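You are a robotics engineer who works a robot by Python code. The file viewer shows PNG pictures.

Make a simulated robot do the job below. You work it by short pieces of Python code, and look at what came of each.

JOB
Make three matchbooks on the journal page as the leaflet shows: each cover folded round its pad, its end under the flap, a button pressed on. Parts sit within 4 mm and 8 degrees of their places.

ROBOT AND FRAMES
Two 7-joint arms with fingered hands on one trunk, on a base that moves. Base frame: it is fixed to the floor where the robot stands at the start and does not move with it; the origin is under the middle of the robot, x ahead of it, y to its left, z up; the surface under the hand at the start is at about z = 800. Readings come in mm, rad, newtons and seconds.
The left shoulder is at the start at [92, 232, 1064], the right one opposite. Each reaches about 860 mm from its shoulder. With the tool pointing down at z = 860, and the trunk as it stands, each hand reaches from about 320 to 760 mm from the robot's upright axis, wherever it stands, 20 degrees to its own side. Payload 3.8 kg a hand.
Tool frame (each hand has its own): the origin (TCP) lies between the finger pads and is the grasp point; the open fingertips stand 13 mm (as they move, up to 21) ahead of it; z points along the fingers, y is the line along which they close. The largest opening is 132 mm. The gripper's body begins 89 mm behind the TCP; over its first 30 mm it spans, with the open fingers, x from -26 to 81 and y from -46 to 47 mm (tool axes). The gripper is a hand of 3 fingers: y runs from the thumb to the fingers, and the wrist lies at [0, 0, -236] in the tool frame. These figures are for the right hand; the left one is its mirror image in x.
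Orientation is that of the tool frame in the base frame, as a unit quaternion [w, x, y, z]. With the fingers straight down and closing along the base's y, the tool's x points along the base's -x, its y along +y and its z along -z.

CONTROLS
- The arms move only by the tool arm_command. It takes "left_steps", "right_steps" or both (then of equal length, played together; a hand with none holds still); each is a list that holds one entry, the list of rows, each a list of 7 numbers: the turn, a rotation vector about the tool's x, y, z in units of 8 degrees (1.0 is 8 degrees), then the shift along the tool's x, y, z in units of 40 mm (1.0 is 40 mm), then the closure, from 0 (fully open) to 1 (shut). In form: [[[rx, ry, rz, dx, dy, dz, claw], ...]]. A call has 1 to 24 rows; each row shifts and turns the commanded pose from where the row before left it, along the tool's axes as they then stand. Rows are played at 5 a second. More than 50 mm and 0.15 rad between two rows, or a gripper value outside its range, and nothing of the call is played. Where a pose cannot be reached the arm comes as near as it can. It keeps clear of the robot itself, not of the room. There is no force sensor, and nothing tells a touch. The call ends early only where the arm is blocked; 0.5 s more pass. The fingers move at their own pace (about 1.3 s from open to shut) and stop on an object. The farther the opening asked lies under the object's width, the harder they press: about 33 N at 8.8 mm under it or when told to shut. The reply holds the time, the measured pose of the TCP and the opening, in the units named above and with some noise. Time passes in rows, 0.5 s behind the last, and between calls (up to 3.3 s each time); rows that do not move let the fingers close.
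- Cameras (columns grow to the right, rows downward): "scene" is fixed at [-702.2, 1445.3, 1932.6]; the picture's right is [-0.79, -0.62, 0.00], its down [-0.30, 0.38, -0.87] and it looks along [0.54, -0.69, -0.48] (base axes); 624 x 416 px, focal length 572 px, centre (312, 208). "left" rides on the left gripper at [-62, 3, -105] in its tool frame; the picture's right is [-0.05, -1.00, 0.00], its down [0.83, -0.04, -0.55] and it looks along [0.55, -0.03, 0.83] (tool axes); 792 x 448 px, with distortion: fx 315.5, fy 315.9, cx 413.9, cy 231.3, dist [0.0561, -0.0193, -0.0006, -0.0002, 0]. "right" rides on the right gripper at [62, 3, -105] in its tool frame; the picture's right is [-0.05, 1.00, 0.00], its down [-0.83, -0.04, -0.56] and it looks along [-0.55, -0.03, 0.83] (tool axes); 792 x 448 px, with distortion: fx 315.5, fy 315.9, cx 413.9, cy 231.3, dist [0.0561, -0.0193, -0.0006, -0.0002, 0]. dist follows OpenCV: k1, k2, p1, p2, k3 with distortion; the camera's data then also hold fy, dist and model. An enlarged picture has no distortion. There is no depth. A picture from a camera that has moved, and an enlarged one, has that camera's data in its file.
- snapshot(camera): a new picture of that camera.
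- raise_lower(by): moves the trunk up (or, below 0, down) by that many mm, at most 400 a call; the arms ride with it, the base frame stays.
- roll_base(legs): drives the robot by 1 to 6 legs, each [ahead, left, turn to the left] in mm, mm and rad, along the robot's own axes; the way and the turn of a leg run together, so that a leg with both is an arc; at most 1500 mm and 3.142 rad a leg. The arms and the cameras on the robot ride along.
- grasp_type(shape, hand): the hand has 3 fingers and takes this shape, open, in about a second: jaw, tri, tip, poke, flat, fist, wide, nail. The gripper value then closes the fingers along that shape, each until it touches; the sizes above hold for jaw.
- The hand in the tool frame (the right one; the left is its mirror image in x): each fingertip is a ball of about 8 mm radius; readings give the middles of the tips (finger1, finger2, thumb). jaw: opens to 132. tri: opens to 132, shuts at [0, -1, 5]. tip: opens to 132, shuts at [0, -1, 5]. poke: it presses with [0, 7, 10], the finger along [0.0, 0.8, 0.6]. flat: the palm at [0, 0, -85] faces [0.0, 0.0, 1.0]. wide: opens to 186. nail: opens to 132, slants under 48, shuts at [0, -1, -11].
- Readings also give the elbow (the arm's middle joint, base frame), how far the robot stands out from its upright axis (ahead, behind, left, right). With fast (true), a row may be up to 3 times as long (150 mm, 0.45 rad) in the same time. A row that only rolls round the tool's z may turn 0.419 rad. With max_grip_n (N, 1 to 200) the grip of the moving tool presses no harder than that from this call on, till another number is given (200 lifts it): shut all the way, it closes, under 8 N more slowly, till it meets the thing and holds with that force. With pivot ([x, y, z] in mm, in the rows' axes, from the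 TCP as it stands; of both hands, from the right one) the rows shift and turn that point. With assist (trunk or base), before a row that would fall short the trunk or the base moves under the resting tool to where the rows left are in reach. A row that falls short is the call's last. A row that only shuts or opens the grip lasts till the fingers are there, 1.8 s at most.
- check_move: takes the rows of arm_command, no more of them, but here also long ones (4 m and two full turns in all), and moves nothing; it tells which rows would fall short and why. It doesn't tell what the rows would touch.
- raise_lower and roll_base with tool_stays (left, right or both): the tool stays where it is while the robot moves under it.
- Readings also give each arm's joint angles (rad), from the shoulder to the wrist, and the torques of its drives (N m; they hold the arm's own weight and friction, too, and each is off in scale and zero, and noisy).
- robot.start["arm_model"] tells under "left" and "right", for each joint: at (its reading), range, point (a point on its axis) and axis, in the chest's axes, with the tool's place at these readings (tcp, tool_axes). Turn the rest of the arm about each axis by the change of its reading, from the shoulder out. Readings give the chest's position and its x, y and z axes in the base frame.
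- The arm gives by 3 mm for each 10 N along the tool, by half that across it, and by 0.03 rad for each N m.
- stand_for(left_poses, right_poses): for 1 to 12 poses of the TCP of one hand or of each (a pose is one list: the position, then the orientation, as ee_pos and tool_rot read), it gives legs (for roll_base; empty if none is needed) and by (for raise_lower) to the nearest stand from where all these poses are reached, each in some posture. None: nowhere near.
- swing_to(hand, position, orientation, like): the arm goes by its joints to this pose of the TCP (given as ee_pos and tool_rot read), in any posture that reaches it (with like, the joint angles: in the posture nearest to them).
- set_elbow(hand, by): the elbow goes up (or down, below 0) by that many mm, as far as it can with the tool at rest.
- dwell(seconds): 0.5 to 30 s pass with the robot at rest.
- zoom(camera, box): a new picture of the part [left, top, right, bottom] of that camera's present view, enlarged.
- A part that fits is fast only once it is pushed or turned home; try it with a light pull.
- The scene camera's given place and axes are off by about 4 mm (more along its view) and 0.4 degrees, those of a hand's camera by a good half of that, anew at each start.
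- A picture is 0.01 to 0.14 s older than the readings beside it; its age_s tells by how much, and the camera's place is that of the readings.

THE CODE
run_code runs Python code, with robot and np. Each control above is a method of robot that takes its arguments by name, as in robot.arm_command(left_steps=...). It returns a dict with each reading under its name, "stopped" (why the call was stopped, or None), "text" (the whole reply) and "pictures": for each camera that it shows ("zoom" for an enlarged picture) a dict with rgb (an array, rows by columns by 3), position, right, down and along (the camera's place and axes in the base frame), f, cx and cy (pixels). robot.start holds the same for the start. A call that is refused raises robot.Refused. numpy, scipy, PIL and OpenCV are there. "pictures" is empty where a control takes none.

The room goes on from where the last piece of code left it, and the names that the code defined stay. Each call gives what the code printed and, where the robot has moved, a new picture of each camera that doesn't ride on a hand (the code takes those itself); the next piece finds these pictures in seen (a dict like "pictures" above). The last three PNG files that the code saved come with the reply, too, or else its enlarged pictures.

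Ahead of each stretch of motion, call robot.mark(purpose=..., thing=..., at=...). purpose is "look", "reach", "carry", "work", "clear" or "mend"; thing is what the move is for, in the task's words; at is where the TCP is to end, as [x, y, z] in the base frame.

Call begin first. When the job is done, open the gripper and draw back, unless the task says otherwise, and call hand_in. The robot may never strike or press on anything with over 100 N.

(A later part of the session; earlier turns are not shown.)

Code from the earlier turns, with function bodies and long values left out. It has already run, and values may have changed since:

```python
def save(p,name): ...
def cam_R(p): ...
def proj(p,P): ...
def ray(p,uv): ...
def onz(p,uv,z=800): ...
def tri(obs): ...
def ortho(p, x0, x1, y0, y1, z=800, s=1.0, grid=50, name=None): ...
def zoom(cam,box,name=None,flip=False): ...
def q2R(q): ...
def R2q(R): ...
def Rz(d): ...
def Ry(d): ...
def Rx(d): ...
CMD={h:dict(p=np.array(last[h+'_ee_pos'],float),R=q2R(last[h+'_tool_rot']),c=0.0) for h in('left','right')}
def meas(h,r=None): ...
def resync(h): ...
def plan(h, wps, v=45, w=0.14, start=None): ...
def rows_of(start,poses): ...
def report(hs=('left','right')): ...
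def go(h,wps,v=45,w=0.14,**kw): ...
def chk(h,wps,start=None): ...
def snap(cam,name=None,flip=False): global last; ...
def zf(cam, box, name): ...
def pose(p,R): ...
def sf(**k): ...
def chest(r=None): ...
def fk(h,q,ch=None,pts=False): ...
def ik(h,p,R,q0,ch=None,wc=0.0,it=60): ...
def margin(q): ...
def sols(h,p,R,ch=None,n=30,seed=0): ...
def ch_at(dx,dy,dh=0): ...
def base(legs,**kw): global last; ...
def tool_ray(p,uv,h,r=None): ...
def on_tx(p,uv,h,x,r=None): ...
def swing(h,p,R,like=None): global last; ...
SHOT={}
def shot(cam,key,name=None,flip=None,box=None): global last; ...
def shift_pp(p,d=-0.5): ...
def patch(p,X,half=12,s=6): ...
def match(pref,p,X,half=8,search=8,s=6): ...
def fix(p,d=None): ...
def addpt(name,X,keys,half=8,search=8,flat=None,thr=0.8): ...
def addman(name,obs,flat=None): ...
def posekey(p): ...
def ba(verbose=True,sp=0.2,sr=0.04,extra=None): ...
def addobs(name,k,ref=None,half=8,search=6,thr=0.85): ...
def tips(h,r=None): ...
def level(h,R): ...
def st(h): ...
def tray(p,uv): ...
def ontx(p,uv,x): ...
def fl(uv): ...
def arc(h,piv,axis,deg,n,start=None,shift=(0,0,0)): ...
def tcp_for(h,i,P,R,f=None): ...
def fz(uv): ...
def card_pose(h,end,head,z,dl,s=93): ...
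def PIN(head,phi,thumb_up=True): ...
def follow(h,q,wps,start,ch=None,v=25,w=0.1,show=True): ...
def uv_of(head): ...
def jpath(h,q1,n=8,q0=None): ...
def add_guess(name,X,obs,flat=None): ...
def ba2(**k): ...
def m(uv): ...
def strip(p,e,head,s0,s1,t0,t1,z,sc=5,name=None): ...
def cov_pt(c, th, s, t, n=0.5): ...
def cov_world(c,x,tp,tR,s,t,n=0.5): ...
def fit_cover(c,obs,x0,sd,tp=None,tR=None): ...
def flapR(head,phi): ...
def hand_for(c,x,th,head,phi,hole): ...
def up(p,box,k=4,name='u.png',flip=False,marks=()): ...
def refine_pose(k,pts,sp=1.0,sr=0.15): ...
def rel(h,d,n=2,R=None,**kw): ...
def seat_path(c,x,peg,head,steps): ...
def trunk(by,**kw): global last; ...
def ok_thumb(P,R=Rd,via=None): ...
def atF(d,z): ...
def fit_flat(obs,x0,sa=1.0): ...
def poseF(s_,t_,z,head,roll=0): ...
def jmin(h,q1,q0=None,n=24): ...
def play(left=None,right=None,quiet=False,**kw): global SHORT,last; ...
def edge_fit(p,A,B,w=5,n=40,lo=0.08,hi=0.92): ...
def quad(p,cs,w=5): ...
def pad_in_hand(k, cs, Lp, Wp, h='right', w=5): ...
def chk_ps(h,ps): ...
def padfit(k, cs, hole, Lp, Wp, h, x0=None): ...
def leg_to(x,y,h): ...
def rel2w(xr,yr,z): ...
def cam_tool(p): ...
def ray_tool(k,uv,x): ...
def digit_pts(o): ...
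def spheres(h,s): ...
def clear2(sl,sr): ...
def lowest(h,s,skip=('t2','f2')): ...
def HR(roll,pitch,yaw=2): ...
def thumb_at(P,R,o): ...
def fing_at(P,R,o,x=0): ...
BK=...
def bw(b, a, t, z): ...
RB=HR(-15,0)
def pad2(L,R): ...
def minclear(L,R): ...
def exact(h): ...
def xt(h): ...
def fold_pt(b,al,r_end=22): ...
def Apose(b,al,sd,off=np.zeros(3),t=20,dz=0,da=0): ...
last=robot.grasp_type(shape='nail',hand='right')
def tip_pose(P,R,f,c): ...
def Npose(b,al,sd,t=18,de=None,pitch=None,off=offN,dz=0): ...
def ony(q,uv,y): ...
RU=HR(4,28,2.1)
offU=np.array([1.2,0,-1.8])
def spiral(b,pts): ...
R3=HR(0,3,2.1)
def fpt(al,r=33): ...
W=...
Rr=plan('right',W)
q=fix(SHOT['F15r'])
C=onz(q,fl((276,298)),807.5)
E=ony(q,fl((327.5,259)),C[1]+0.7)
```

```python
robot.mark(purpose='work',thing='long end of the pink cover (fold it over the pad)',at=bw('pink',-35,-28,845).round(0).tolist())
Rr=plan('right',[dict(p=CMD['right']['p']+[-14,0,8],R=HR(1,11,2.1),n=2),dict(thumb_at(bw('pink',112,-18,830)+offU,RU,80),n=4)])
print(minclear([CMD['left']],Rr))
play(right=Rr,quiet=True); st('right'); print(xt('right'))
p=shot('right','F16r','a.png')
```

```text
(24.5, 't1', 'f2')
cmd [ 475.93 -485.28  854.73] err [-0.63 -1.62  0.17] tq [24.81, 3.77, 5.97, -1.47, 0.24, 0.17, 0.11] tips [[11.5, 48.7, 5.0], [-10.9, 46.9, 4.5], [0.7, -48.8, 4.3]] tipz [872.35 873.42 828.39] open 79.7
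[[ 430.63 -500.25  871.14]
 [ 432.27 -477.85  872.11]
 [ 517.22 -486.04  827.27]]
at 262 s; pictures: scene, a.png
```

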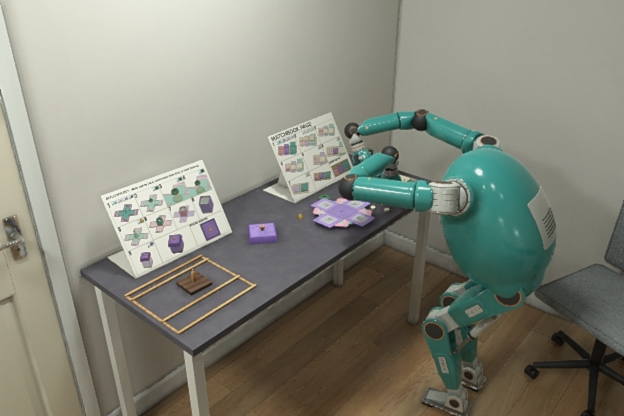

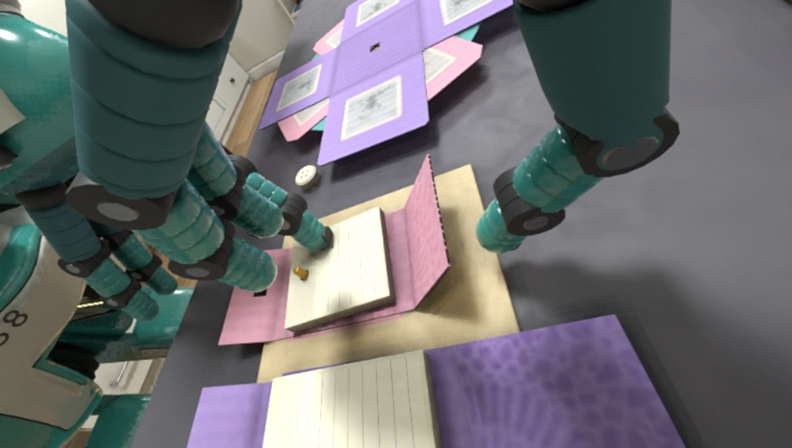

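```python
q=fix(SHOT['F16r']); C=onz(q,fl((414,309)),807.5); E=ony(q,fl((449,266)),C[1]+0.7); print(C,E,np.degrees(np.arctan2(E[2]-C[2],E[0]-C[0])),np.linalg.norm(E-C))
def ball_on(b,t1,t2,r):
    a1=BK[b]['s1']-56; a=np.radians(t1); T=np.radians(t1+t2)
    return np.array([a1+11*np.cos(a)+r*np.cos(T)+8.3*np.sin(T),807.2+11*np.sin(a)+r*np.sin(T)-8.3*np.cos(T)])
def foldA(b,sd,sched,r0,T0,t=18,lead=2.0):
    out=[]
    for t1,t2 in sched:
        T=t1+t2; pitch=np.interp(T,[75,150],[28,16]); roll=np.interp(T,[75,165],[4,30]); o=np.interp(T,[75,150],[80,126])
        r=r0-8.3*np.radians(T-T0+pitch-28)
        a,z=ball_on(b,t1,t2,r)
        k=lead*min(1,max(0,(T-T0)/15)); a-=k*np.sin(np.radians(T)); z+=k*np.cos(np.radians(T))
        out.append(thumb_at(bw(b,a,sd*np.interp(T,[75,165],[t,t+2]),z),HR(-sd*roll,pitch,BK[b]['hd']),o))
    return out
S1=[(0,53),(4,60),(13,64),(25,64),(37,64),(49,64),(61,64)]
Rr=[thumb_at(bw('pink',103,-18,830),RU,80)]+foldA('pink',-1,S1,38,53)
print([np.round(s['p']+s['R'].apply([0,-66*(1-s['c'])-9,4]),0).tolist() for s in Rr],minclear([CMD['left']],Rr))
play(right=Rr,quiet=True); st('right'); print(xt('right')[2])
p=shot('right','F17r','a.png'); p=shot('left','F17l','c.png'); p=shot('right','F17rz','b.png',box=[181,120,351,290])
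```

```text
[ 470.26 -502.95  807.5 ] [ 498.05 -502.25  839.91] 49.393707251528696 42.7013340344788
[[507.0, -484.0, 830.0], [498.0, -484.0, 833.0], [491.0, -484.0, 838.0], [482.0, -485.0, 842.0], [474.0, -485.0, 845.0], [467.0, -486.0, 846.0], [459.0, -486.0, 846.0], [452.0, -487.0, 844.0]] (20.6, 't0', 'f2')
cmd [ 392.61 -490.39  869.54] err [-0.21 -0.61  0.16] tq [18.12, 2.01, 7.58, -1.43, 0.46, 0.1, 0.01] tips [[12.5, 63.0, 5.5], [-11.4, 63.2, 5.5], [-0.1, -67.7, 2.8]] tipz [882.38 889.65 844.29] open 111.2
[ 453.34 -488.51  843.96]
at 264 s; pictures: scene, a.png, c.png, b.png
```

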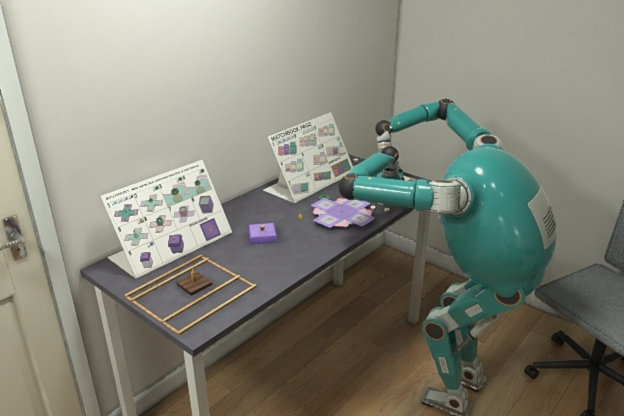

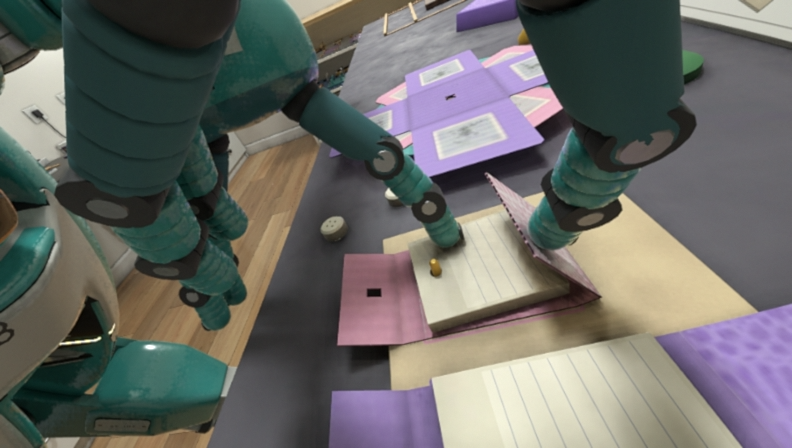

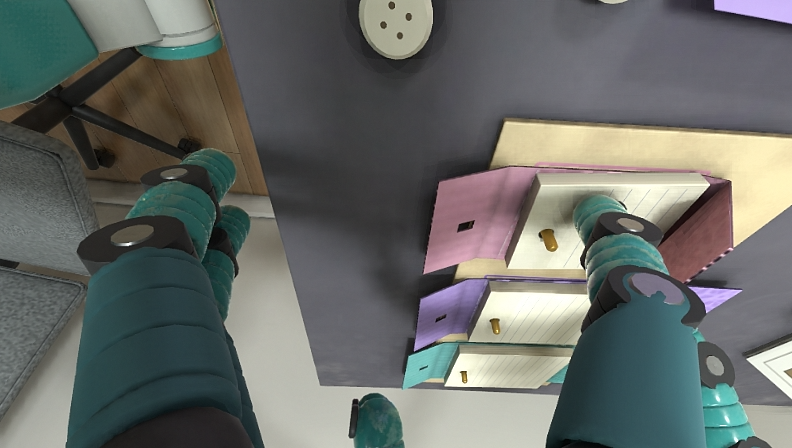

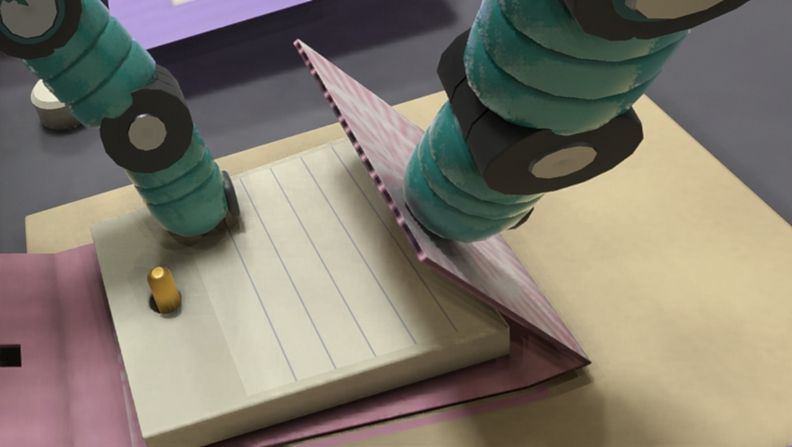

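```python
robot.mark(purpose='reach',thing='flap of the pink cover',at=bw('pink',-44,30,830).round(0).tolist())
RF=HR(0,-15,2.1)
wB=fing_at(bw('pink',-85,31,818),RF,70)
L=plan('left',[dict(p=CMD['left']['p']+[-3,2,12],n=2),dict(wB,n=5)])
print(minclear(L,[CMD['right']]))
play(left=L,quiet=True); st('left'); st('right')
p=shot('right','F18r','a.png'); p=shot('left','F18l','c.png'); p=shot('right','F18rz','b.png',box=[181,120,351,290])
```

```text
(12.2, 'body', 'f0')
cmd [ 357.63 -440.26  833.96] err [-0.83  0.66  0.34] tq [12.69, 3.0, 5.02, -0.42, -0.24, -0.01, -0.03] tips [[-12.5, 44.1, 4.9], [12.5, 43.8, 4.4], [-0.4, -46.9, 5.0]] tipz [818.   818.59 841.77] open 78.2
cmd [ 392.61 -490.39  869.54] err [ 0.29 -0.61 -0.04] tq [18.57, 2.68, 7.49, -1.17, 0.43, -0.08, 0.04] tips [[12.5, 63.0, 5.5], [-11.4, 63.2, 5.5], [0.5, -65.5, 4.4]] tipz [882.29 889.52 843.14] open 112.0
at 266 s; pictures: scene, a.png, c.png, b.png
```

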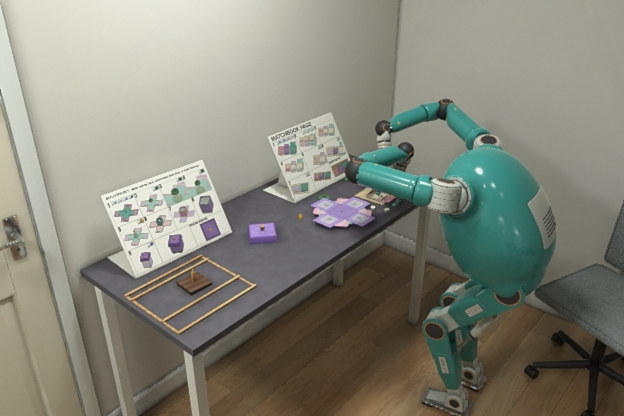

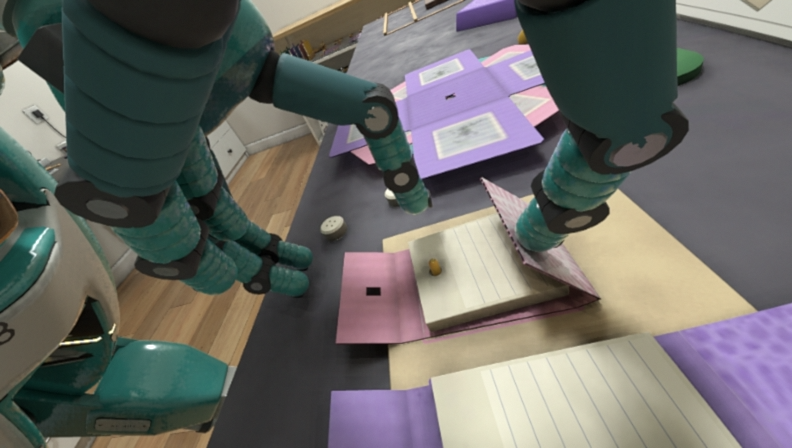

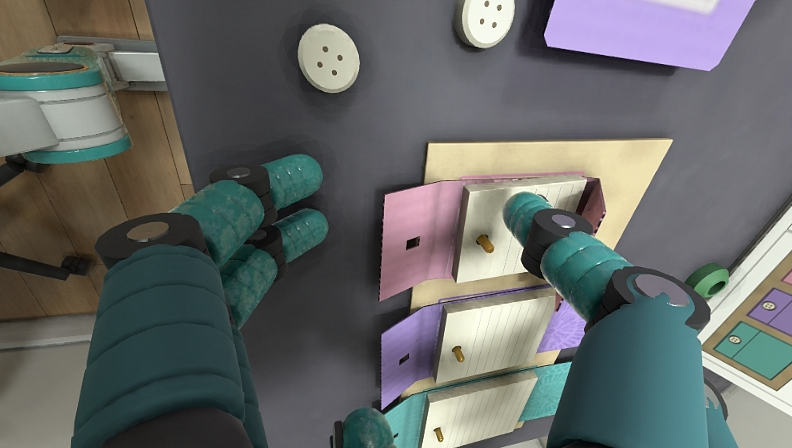

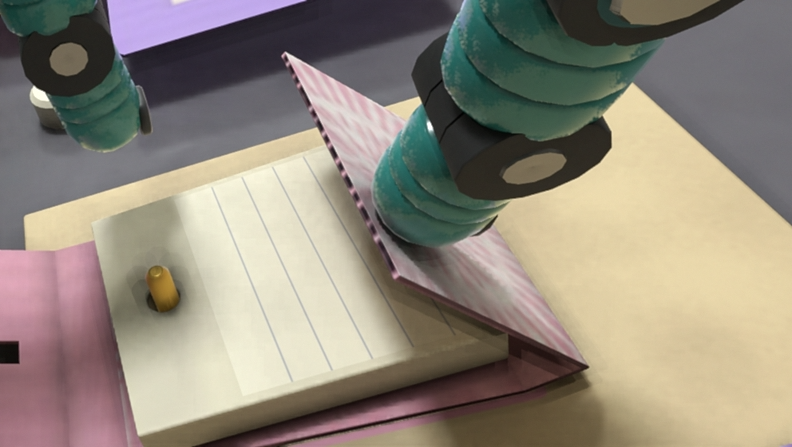

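```python
robot.mark(purpose='work',thing='long end of the pink cover (fold it over the pad)',at=bw('pink',-35,-28,845).round(0).tolist())
print(xt('right')[2])
Rr=[]
for i,th in enumerate((104,111,118)):
    Rr.append(thumb_at(bw('pink',53.5+37.3*np.cos(np.radians(th)),-19.5,807.2+37.3*np.sin(np.radians(th))),HR(20+2*i,19-i,2.1),114+3*i))
print(minclear([CMD['left']],Rr))
play(right=Rr,quiet=True); st('right'); print(xt('right')[2])
p=shot('right','F19r','a.png'); p=shot('right','F19rz','b.png',box=[161,120,331,290])
```

```text
[ 451.76 -489.28  842.77]
(10.3, 'f0', 'f2')
cmd [ 375.37 -491.77  863.8 ] err [-0.47  0.27  0.9 ] tq [17.34, 2.45, 7.28, -1.33, 0.38, -0.07, -0.01] tips [[11.9, 68.3, 6.6], [-12.4, 68.4, 5.7], [0.3, -71.7, 3.9]] tipz [874.03 884.3  840.46] open 121.0
[ 441.03 -488.3   839.68]
at 267 s; pictures: scene, a.png, b.png
```

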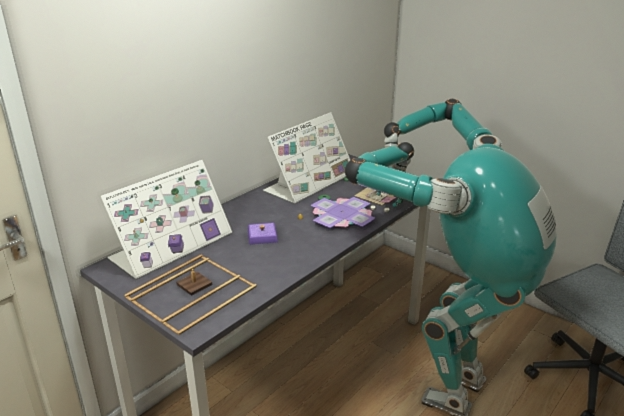

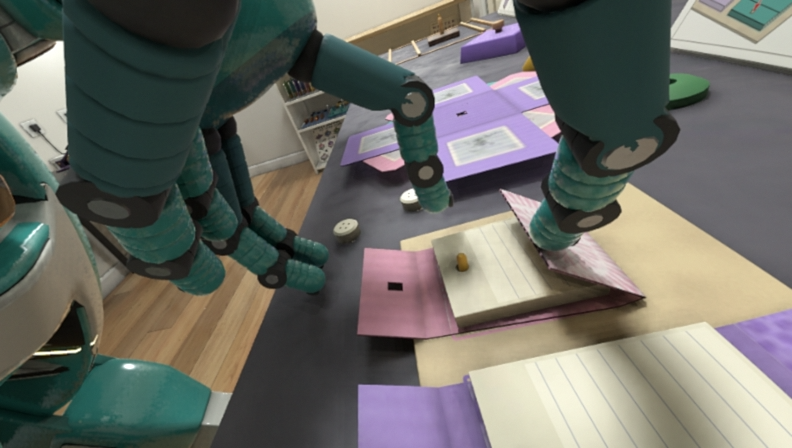

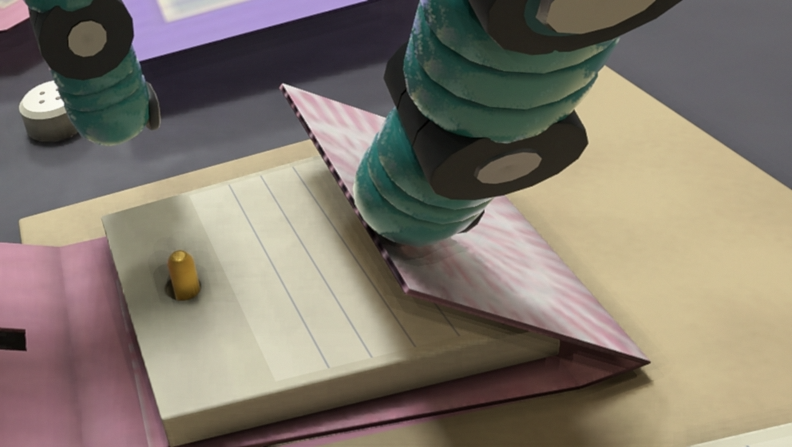

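```python
Rr=[thumb_at(bw('pink',a,-19.5,z),HR(22,16,2.1),122) for a,z in [(35,836),(34,832),(33,828),(32.5,824.5),(32,821.5)]]
print(minclear([CMD['left']],Rr))
play(right=Rr,quiet=True); st('right'); print(xt('right')[2])
p=shot('right','F20r','a.png'); p=shot('right','F20rz','b.png',box=[141,120,331,290]); p=shot('left','F20l','c.png')
```

```text
(8.5, 'f1', 'f2')
cmd [ 370.03 -491.84  844.36] err [1.57 1.74 5.14] tq [10.01, 1.64, 1.78, -0.44, -0.02, 0.85, 0.57] tips [[12.0, 69.5, 4.9], [-12.2, 69.2, 4.8], [0.1, -72.4, 3.2]] tipz [857.41 866.3  829.17] open 122.5
[ 441.65 -487.43  829.74]
at 269 s; pictures: scene, a.png, b.png, c.png
```

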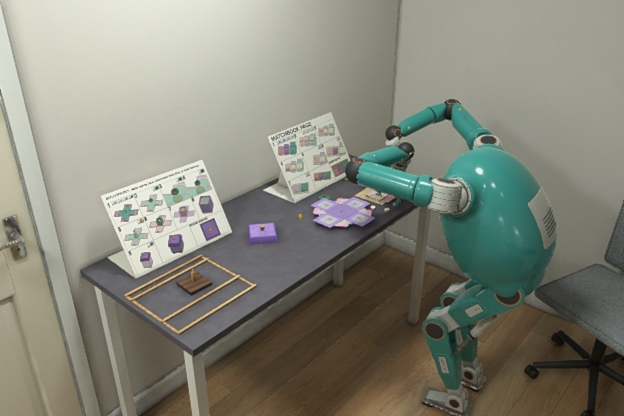

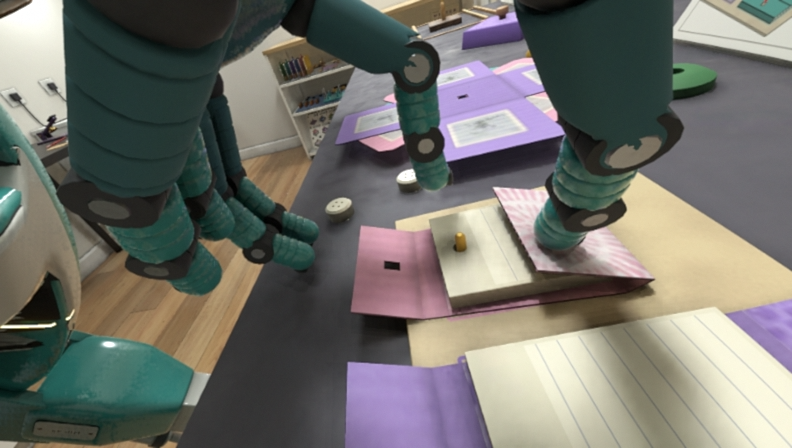

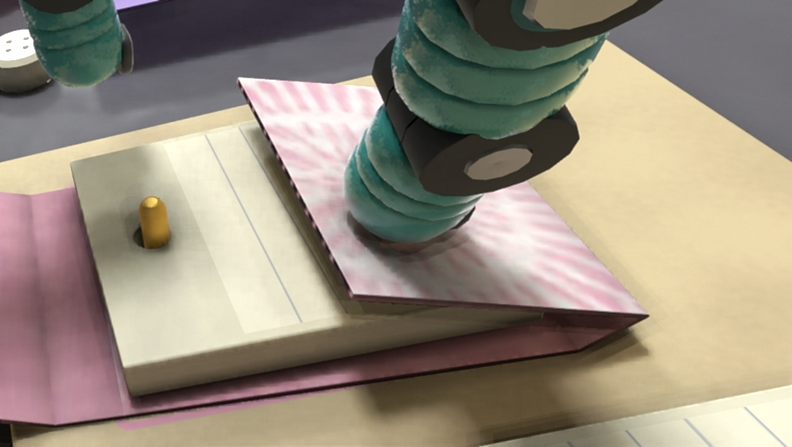

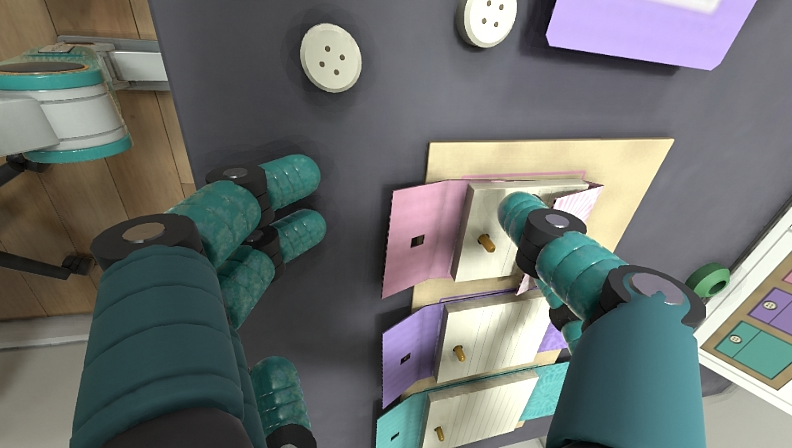

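```python
Rr=[thumb_at(bw('pink',a,-19.5,z),HR(22,16,2.1),122) for a,z in [(30.5,819.5),(29,817.5),(27.5,815.5)]]
play(right=Rr,quiet=True); st('right'); print(xt('right')[2])
p=shot('right','F21r','a.png'); p=shot('right','F21rz','b.png',box=[141,120,331,290])
```

```text
cmd [ 365.53 -492.    838.36] err [ 4.47  1.1  10.04] tq [5.11, 0.2, -2.0, 0.41, 0.31, 1.58, 0.81] tips [[12.0, 69.5, 4.9], [-12.2, 69.2, 4.8], [-0.2, -72.8, 3.6]] tipz [854.68 863.67 829.35] open 123.0
[ 440.74 -488.13  828.78]
at 270 s; pictures: scene, a.png, b.png
```

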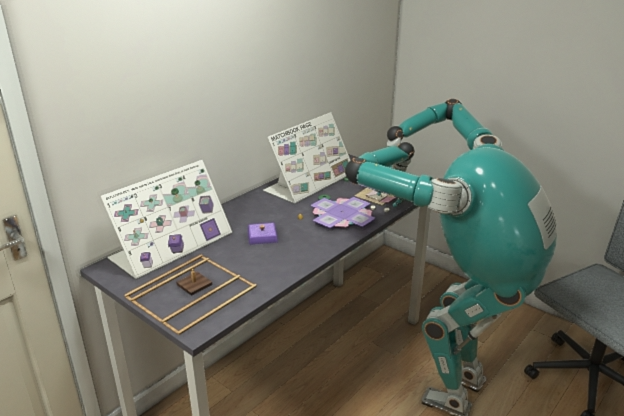

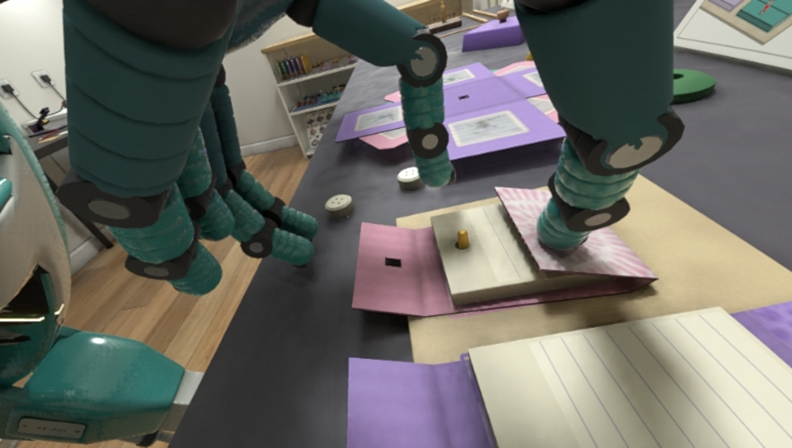

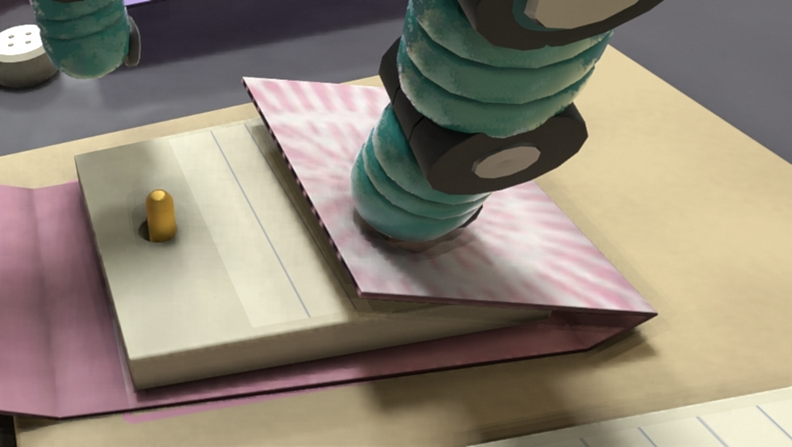

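```python
robot.mark(purpose='mend',thing='long end of the pink cover (spine stayed low; reopen it)',at=bw('pink',60,-18,845).round(0).tolist())
R0=HR(2,0,1)
Rr=plan('right',[dict(thumb_at(bw('pink',34,-19.5,832),HR(22,16,2.1),122),n=2),dict(thumb_at(bw('pink',42,-19.5,858),HR(20,14,2.1),118),n=2),dict(fing_at(bw('pink',6,-19,848),R0,80),n=6)])
hold=thumb_at(bw('pink',9,21,831),RB,130)
L=[CMD['left']]*5+plan('left',[dict(hold,n=5)])
print(minclear(L,Rr))
play(left=L,right=Rr,quiet=True); st('right'); print(xt('right')); print(xt('left'))
p=shot('right','F22r','a.png'); p=shot('left','F22l','c.png')
```

```text
(2.3, 'box', 'f0')
cmd [ 458.19 -487.7   853.  ] err [-1.49 -0.4  -0.7 ] tq [20.92, 2.75, 7.05, -1.44, -0.09, -0.13, 0.09] tips [[12.2, 45.6, 4.8], [-12.3, 44.4, 4.5], [-0.3, -45.5, 3.7]] tipz [846.91 848.12 848.76] open 77.5
[[ 410.8  -501.33  846.72]
 [ 411.55 -476.84  847.94]
 [ 501.66 -487.24  848.51]]
[[ 261.82 -439.95  825.53]
 [ 262.86 -462.85  832.32]
 [ 407.76 -446.38  829.43]]
at 272 s; pictures: scene, a.png, c.png
```

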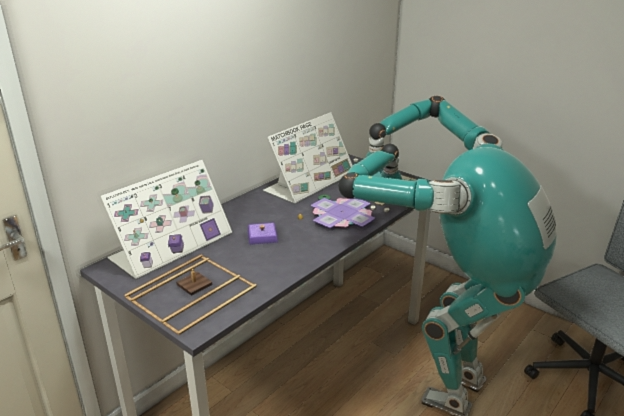

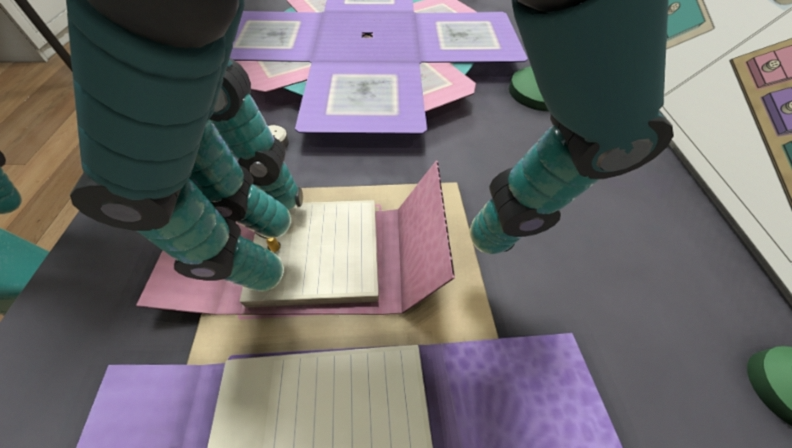

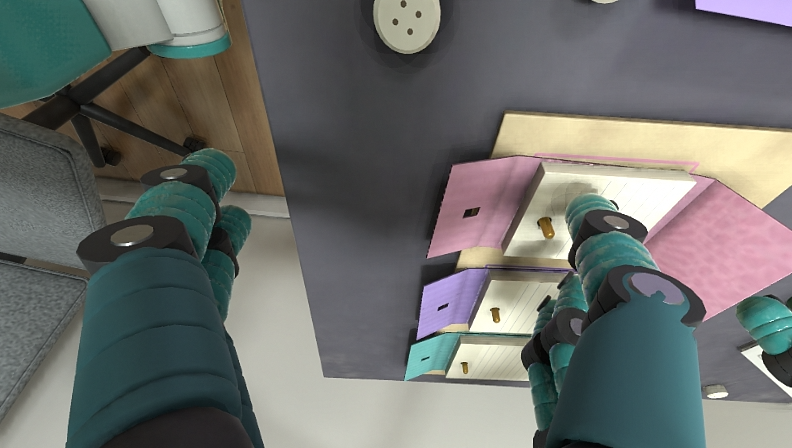

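```python
q=fix(SHOT['F22r']); C=onz(q,fl((402,312)),807.5); E=ony(q,fl((455,277)),C[1]); print(C,E,np.degrees(np.arctan2(E[2]-C[2],E[0]-C[0])),np.linalg.norm(E-C))
C_=onz(q,fl((399,208)),807.5); print(C_, 'cover heading',np.degrees(np.arctan2((C_-C)[1],(C_-C)[0]))-90)
BK['pink']['hd']=0.0
R0=HR(0,0,0)
sA=fing_at(bw('pink',53,-6,832),R0,76)
RH=HR(-28,0,0)
sB=thumb_at(bw('pink',28,10,830),RH,130)
Rr=plan('right',[dict(fing_at(bw('pink',48,-17,842),R0,76),n=3),dict(sA,n=2)])
L=[CMD['left']]*3+plan('left',[dict(sB,n=4)])
print(minclear(L,Rr),clear2(thumb_at(bw('pink',28,10,825),RH,130),fing_at(bw('pink',56,-6,831),R0,1)),clear2(thumb_at(bw('pink',28,10,825),RH,130),fing_at(bw('pink',46,-6,842),R0,1)),lowest('left',thumb_at(bw('pink',28,10,825),RH,130)))
print(chk_ps('left',L))
```

```text
[ 466.61 -505.8   807.5 ] [ 484.83 -505.8   844.67] 63.88614972459114 41.39033359306139
[ 469.93 -443.37  807.5 ] cover heading -3.0494530208599713
(1.9, 't1', 'f1') (1.8, 't1', 'f1') (0.9, 't1', 'f2') (828.0, 'f1')
every row is in reach
left fingertips at the last pose, as now bent (base frame): [[284.0, -449.0, 823.0], [284.0, -470.0, 834.0], [429.0, -459.0, 829.0]]
at 272 s; pictures: scene
```

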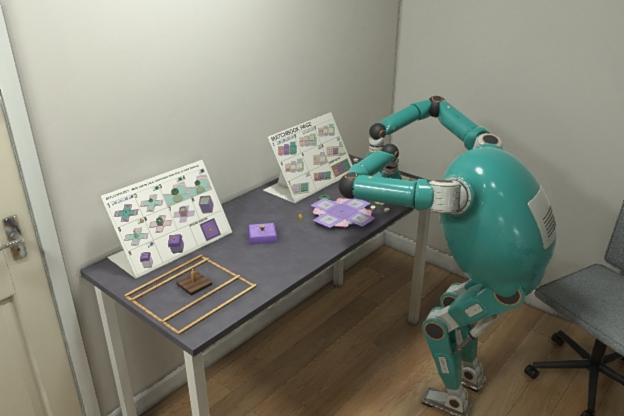

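```python
p=shot('left','F22lz','a.png',box=[652,140,792,240])
p=shot('right','F22rz','b.png',box=[321,110,461,250])
R0=HR(10,0,0); RH=HR(-30,0,0)
for tb,ta,ab in [(11,-7,28),(12,-8,28),(11,-7,24)]:
    print(tb,ta,ab,[clear2(thumb_at(bw('pink',ab,tb,825),RH,130),fing_at(bw('pink',a,ta,z),R0,o)) for a,z,o in[(53,832,76),(56,831,1),(46,842,1)]])
```

```text
11 -7 28 [(8.3, 't1', 'f2'), (7.4, 't1', 'f1'), (5.1, 't1', 'f2')]
12 -8 28 [(9.6, 't2', 'f2'), (8.8, 't1', 'f2'), (6.6, 't1', 'f2')]
11 -7 24 [(11.1, 't1', 'f2'), (9.7, 't1', 'f1'), (7.6, 't1', 'f2')]
at 272 s; pictures: a.png, b.png
```

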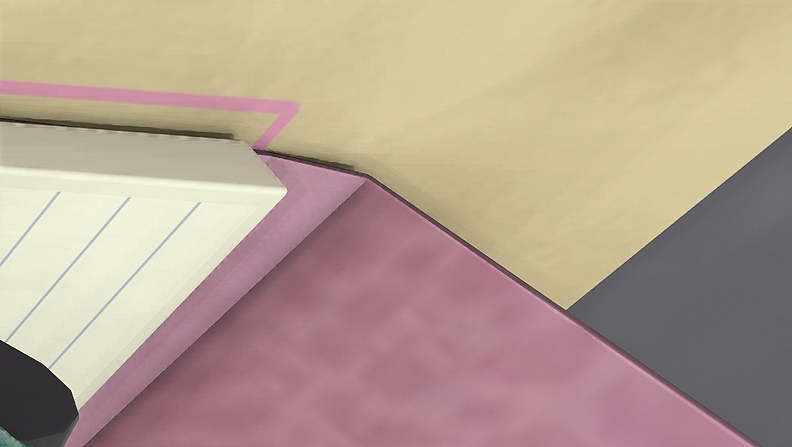

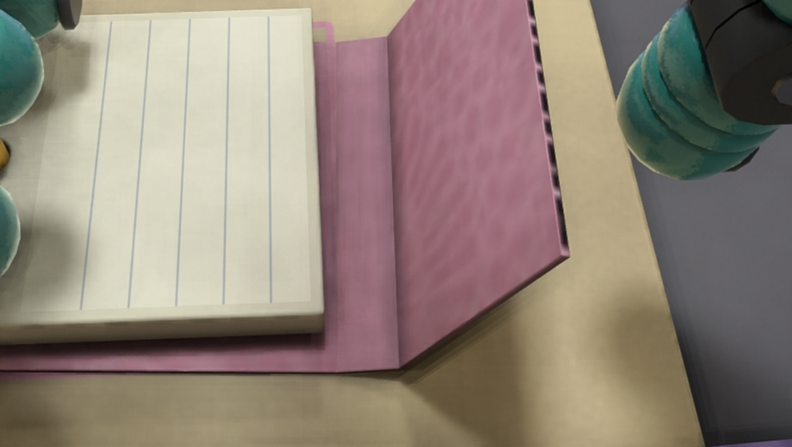

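```python
robot.mark(purpose='work',thing='long end of the pink cover (raise its spine)',at=bw('pink',55,-8,846).round(0).tolist())
last=robot.grasp_type(shape='jaw',hand='right') if False else last
sA=fing_at(bw('pink',53,-9,832),R0,76)
Rr=plan('right',[dict(fing_at(bw('pink',48,-17,842),R0,76),n=3),dict(sA,n=2)])
L=[CMD['left']]*2+plan('left',[dict(thumb_at(bw('pink',25,11,830),RH,130),n=4),dict(thumb_at(bw('pink',25,11,821),RH,130),n=2)])
print(minclear(L,Rr))
play(left=L,right=Rr,quiet=True); st('left'); print(xt('right')); print(xt('left')[2])
p=shot('right','F23r','a.png'); p=shot('left','F23l','c.png')
```

```text
(10.3, 't2', 'f2')
cmd [ 354.5  -456.6   824.46] err [ 0.8  -1.4   0.14] tq [11.23, 4.08, 4.18, 0.13, 0.0, -0.17, 0.16] tips [[-10.8, 73.9, 4.6], [11.7, 73.2, 4.8], [-0.1, -74.0, 3.8]] tipz [814.51 825.65 821.95] open 129.9
[[ 456.53 -490.46  829.46]
 [ 455.88 -466.62  833.03]
 [ 550.89 -478.85  833.26]]
[ 429.26 -456.82  822.72]
at 274 s; pictures: scene, a.png, c.png
```

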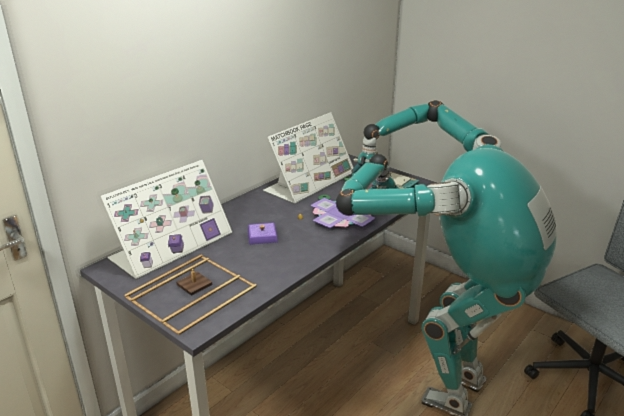

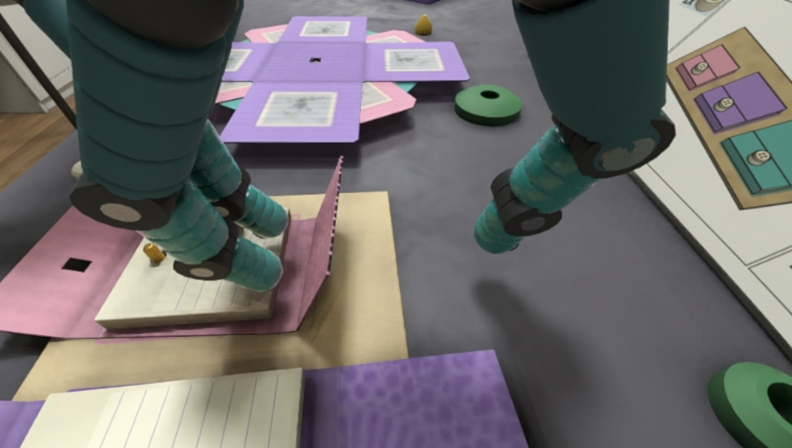

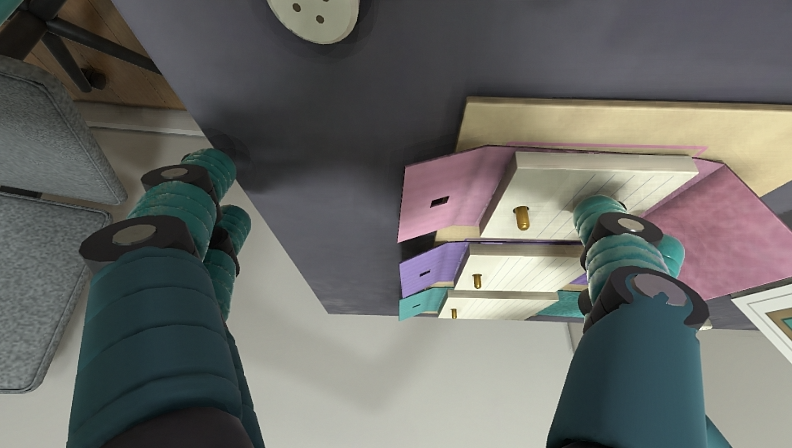

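```python
RH=HR(-30,6,0)
L=plan('left',[dict(thumb_at(bw('pink',25,11,819.5),RH,130),n=2)])
Rr=plan('right',[dict(p=CMD['right']['p']+[4,-13,0],n=2)])
play(left=L,right=Rr,quiet=True)
last=robot.grasp_type(shape='jaw',hand='right'); CMD['right']['c']=0.0
W=[dict(fing_at(bw('pink',54,-18,831),R0,90),n=2),dict(fing_at(bw('pink',55,-9,831),R0,50),n=2),dict(fing_at(bw('pink',55.5,-9,831),R0,24),n=2),dict(fing_at(bw('pink',55.5,-9,831),R0,8),n=2)]
Rr=plan('right',W); print(minclear([CMD['left']],Rr))
play(right=Rr,quiet=True,max_grip_n=25); st('right'); print(xt('right')); st('left')
p=shot('right','F24r','a.png'); p=shot('left','F24l','c.png')
```

```text
(11.2, 't1', 'f2')
cmd [ 471.   -479.47  835.92] err [-0.9   0.47 -0.52] tq [20.38, 2.55, 7.61, -1.75, 0.11, -0.09, -0.03] tips [[11.3, 14.7, 5.4], [-12.1, 15.9, 5.5], [0.3, -22.4, 3.6]] tipz [828.02 831.97 831.96] open 18.3
[[ 455.65 -489.49  828.51]
 [ 454.4  -466.43  832.47]
 [ 492.71 -478.94  832.46]]
cmd [ 355.27 -456.6   830.68] err [ 0.63 -0.1   3.32] tq [10.23, 3.12, 2.82, 0.28, 0.62, 0.31, 0.34] tips [[-10.8, 73.9, 4.6], [11.7, 73.2, 4.8], [-0.2, -73.7, 4.0]] tipz [831.06 842.1  824.04] open 130.2
at 279 s; pictures: scene, a.png, c.png
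```

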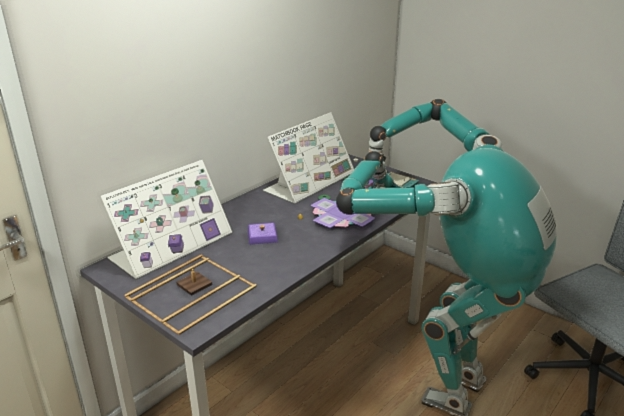

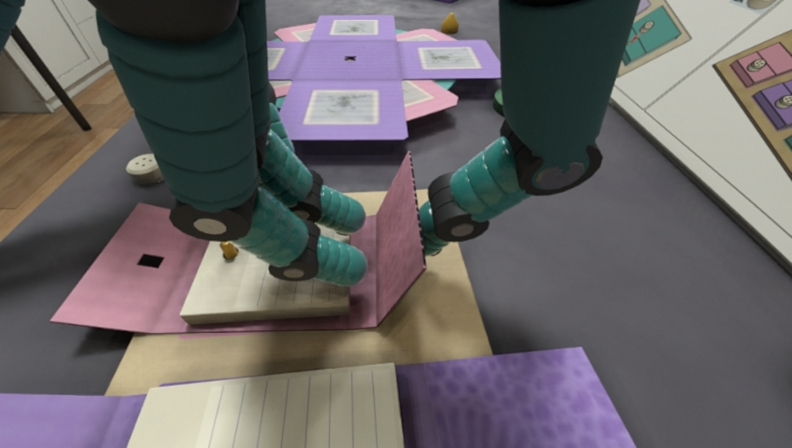

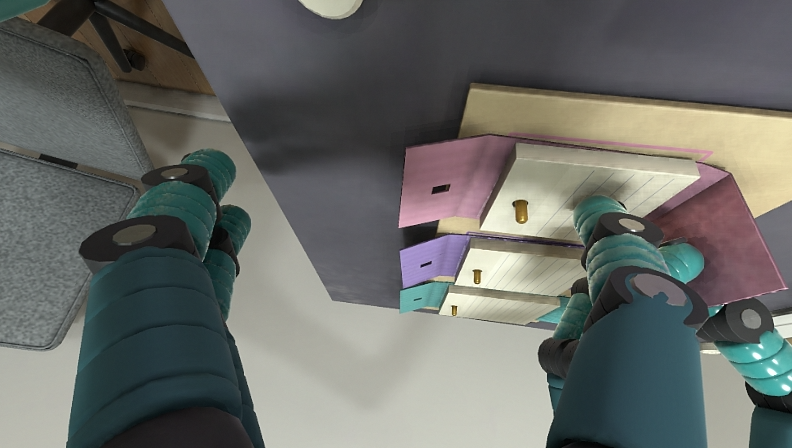

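```python
p0=CMD['right']['p'].copy()
go('right',[dict(p=p0+[-2.2,0,0],c=1.0,n=2),dict(n=2),dict(p=p0+[-2.2,4.0,0],R=HR(10,0,1.0),n=2)],quiet=True,max_grip_n=25)
st('right'); print(xt('right'))
p=shot('right','F25r','a.png'); p=shot('left','F25l','c.png')
```

```text
cmd [ 468.8  -475.47  835.92] err [-0.8  -1.53 -0.42] tq [21.11, 1.15, 9.21, -1.65, 0.19, -1.11, 0.05] tips [[12.4, 6.5, 5.1], [-12.2, 5.4, 3.9], [0.0, -5.8, 3.0]] tipz [828.34 833.72 832.56] open 0.0
[[ 461.95 -488.89  827.57]
 [ 462.75 -464.82  832.88]
 [ 474.09 -476.87  831.75]]
at 281 s; pictures: scene, a.png, c.png
```

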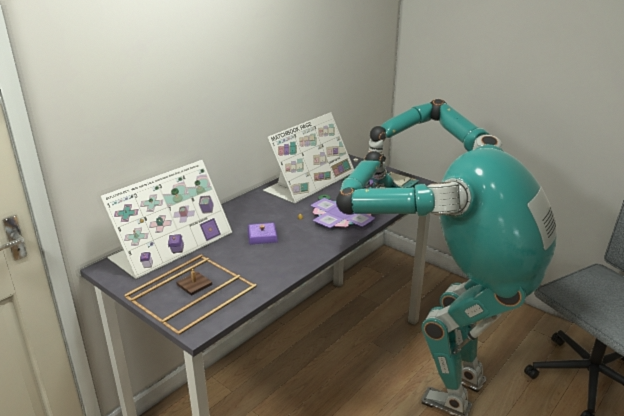

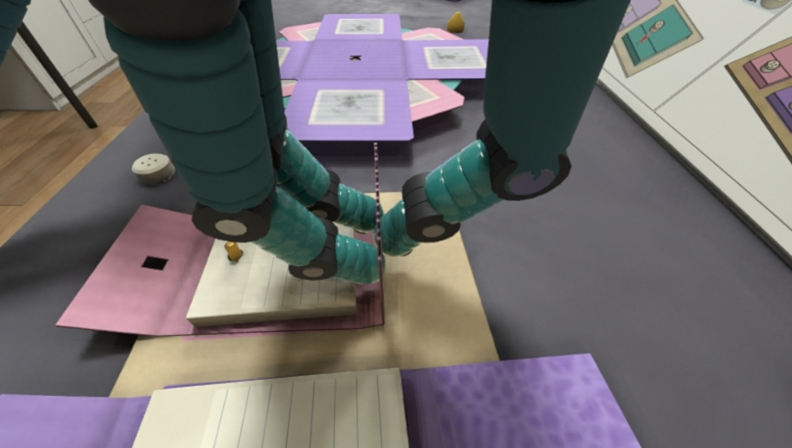

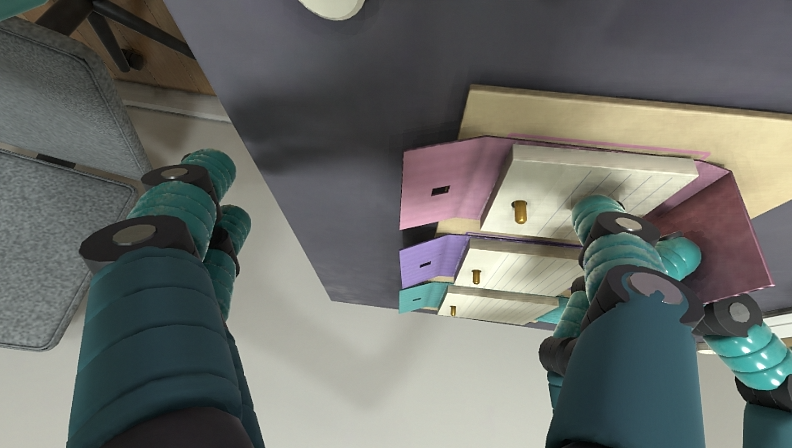

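```python
pA=CMD['right']['p'].copy(); e0=exact('right')[0]-pA
L=plan('left',[dict(thumb_at(bw('pink',25,11,815.5),RH,130),n=2)])
Rr=[CMD['right']]*2+[dict(CMD['right'],p=pA+[11*np.cos(np.radians(t))-10.8,0,11*np.sin(np.radians(t))-1.9+0.5]) for t in (20,30,40,50)]
play(left=L,right=Rr,quiet=True); st('right'); print(exact('right')[0]-CMD['right']['p']-e0); st('left')
p=shot('right','F26r','a.png'); p=shot('left','F26l','c.png'); p=shot('right','F26rz','b.png',box=[351,90,491,200])
```

```text
cmd [ 465.07 -475.47  842.95] err [-0.87 -1.33 -1.35] tq [23.89, 2.23, 10.29, -1.49, 0.28, -1.05, 0.1] tips [[12.4, 6.5, 5.1], [-12.2, 5.4, 3.9], [0.0, -5.8, 3.0]] tipz [834.48 839.79 838.66] open 0.0
[-0.84  0.29 -1.14]
cmd [ 355.27 -456.6   826.68] err [0.73 0.6  5.02] tq [8.58, 2.81, 1.56, -0.58, 0.32, 0.43, 0.33] tips [[-10.8, 73.9, 4.6], [11.7, 73.2, 4.8], [-0.2, -73.7, 4.0]] tipz [827.47 838.51 823.01] open 130.7
at 282 s; pictures: scene, a.png, c.png, b.png
```

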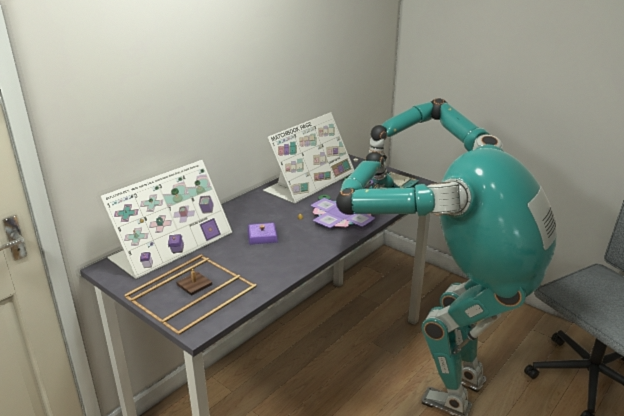

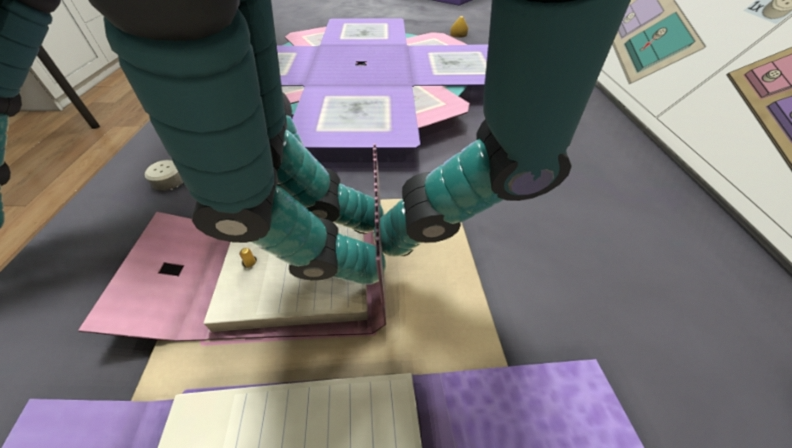

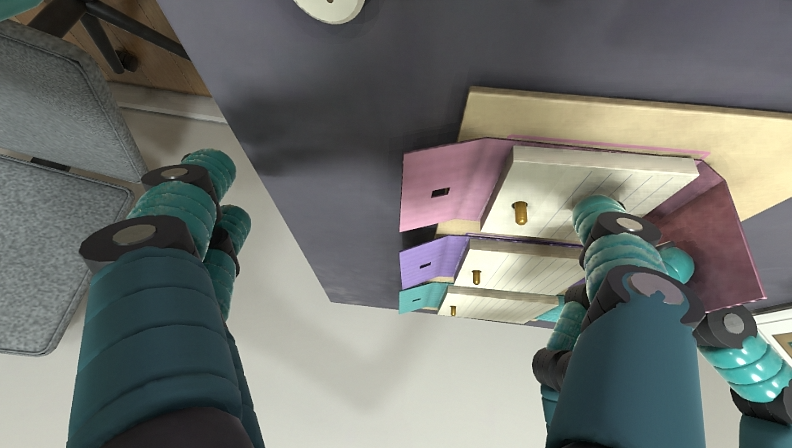

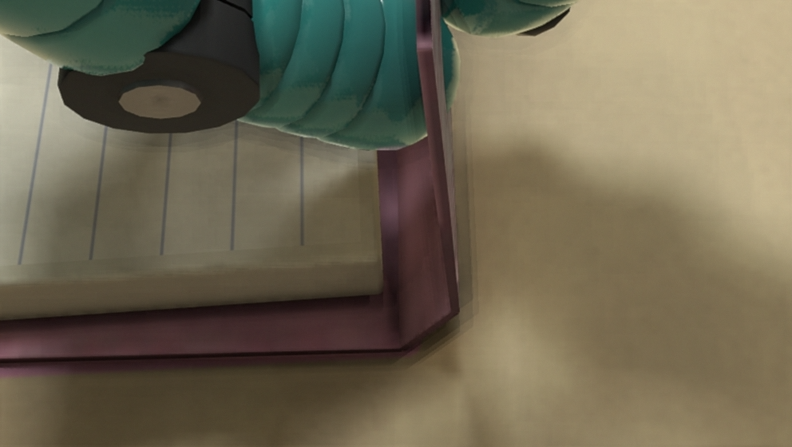

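```python
Rr=[dict(CMD['right'],p=pA+[11*np.cos(np.radians(t))-10.8-k,0,11*np.sin(np.radians(t))-1.9+0.8],R=HR(10,pt,1.0)) for t,k,pt in [(62,0,0),(74,0,0),(85,0.5,-1),(95,1.5,-4)]]
print(minclear([CMD['left']],Rr))
play(right=Rr,quiet=True); st('right'); print(exact('right')[0]-CMD['right']['p']-e0)
p=shot('right','F27r','a.png'); p=shot('left','F27l','c.png'); p=shot('right','F27rz','b.png',box=[351,90,491,200])
```

```text
(6.0, 't1', 'f2')
cmd [ 455.54 -475.47  845.78] err [-0.64 -0.93 -3.38] tq [23.45, 1.63, 10.63, -1.41, 0.49, -1.0, -0.01] tips [[12.0, 5.9, 4.1], [-11.9, 5.5, 4.7], [0.0, -5.8, 3.0]] tipz [835.93 839.42 839.85] open 0.0
[-0.13  0.25 -1.97]
at 283 s; pictures: scene, a.png, c.png, b.png
```

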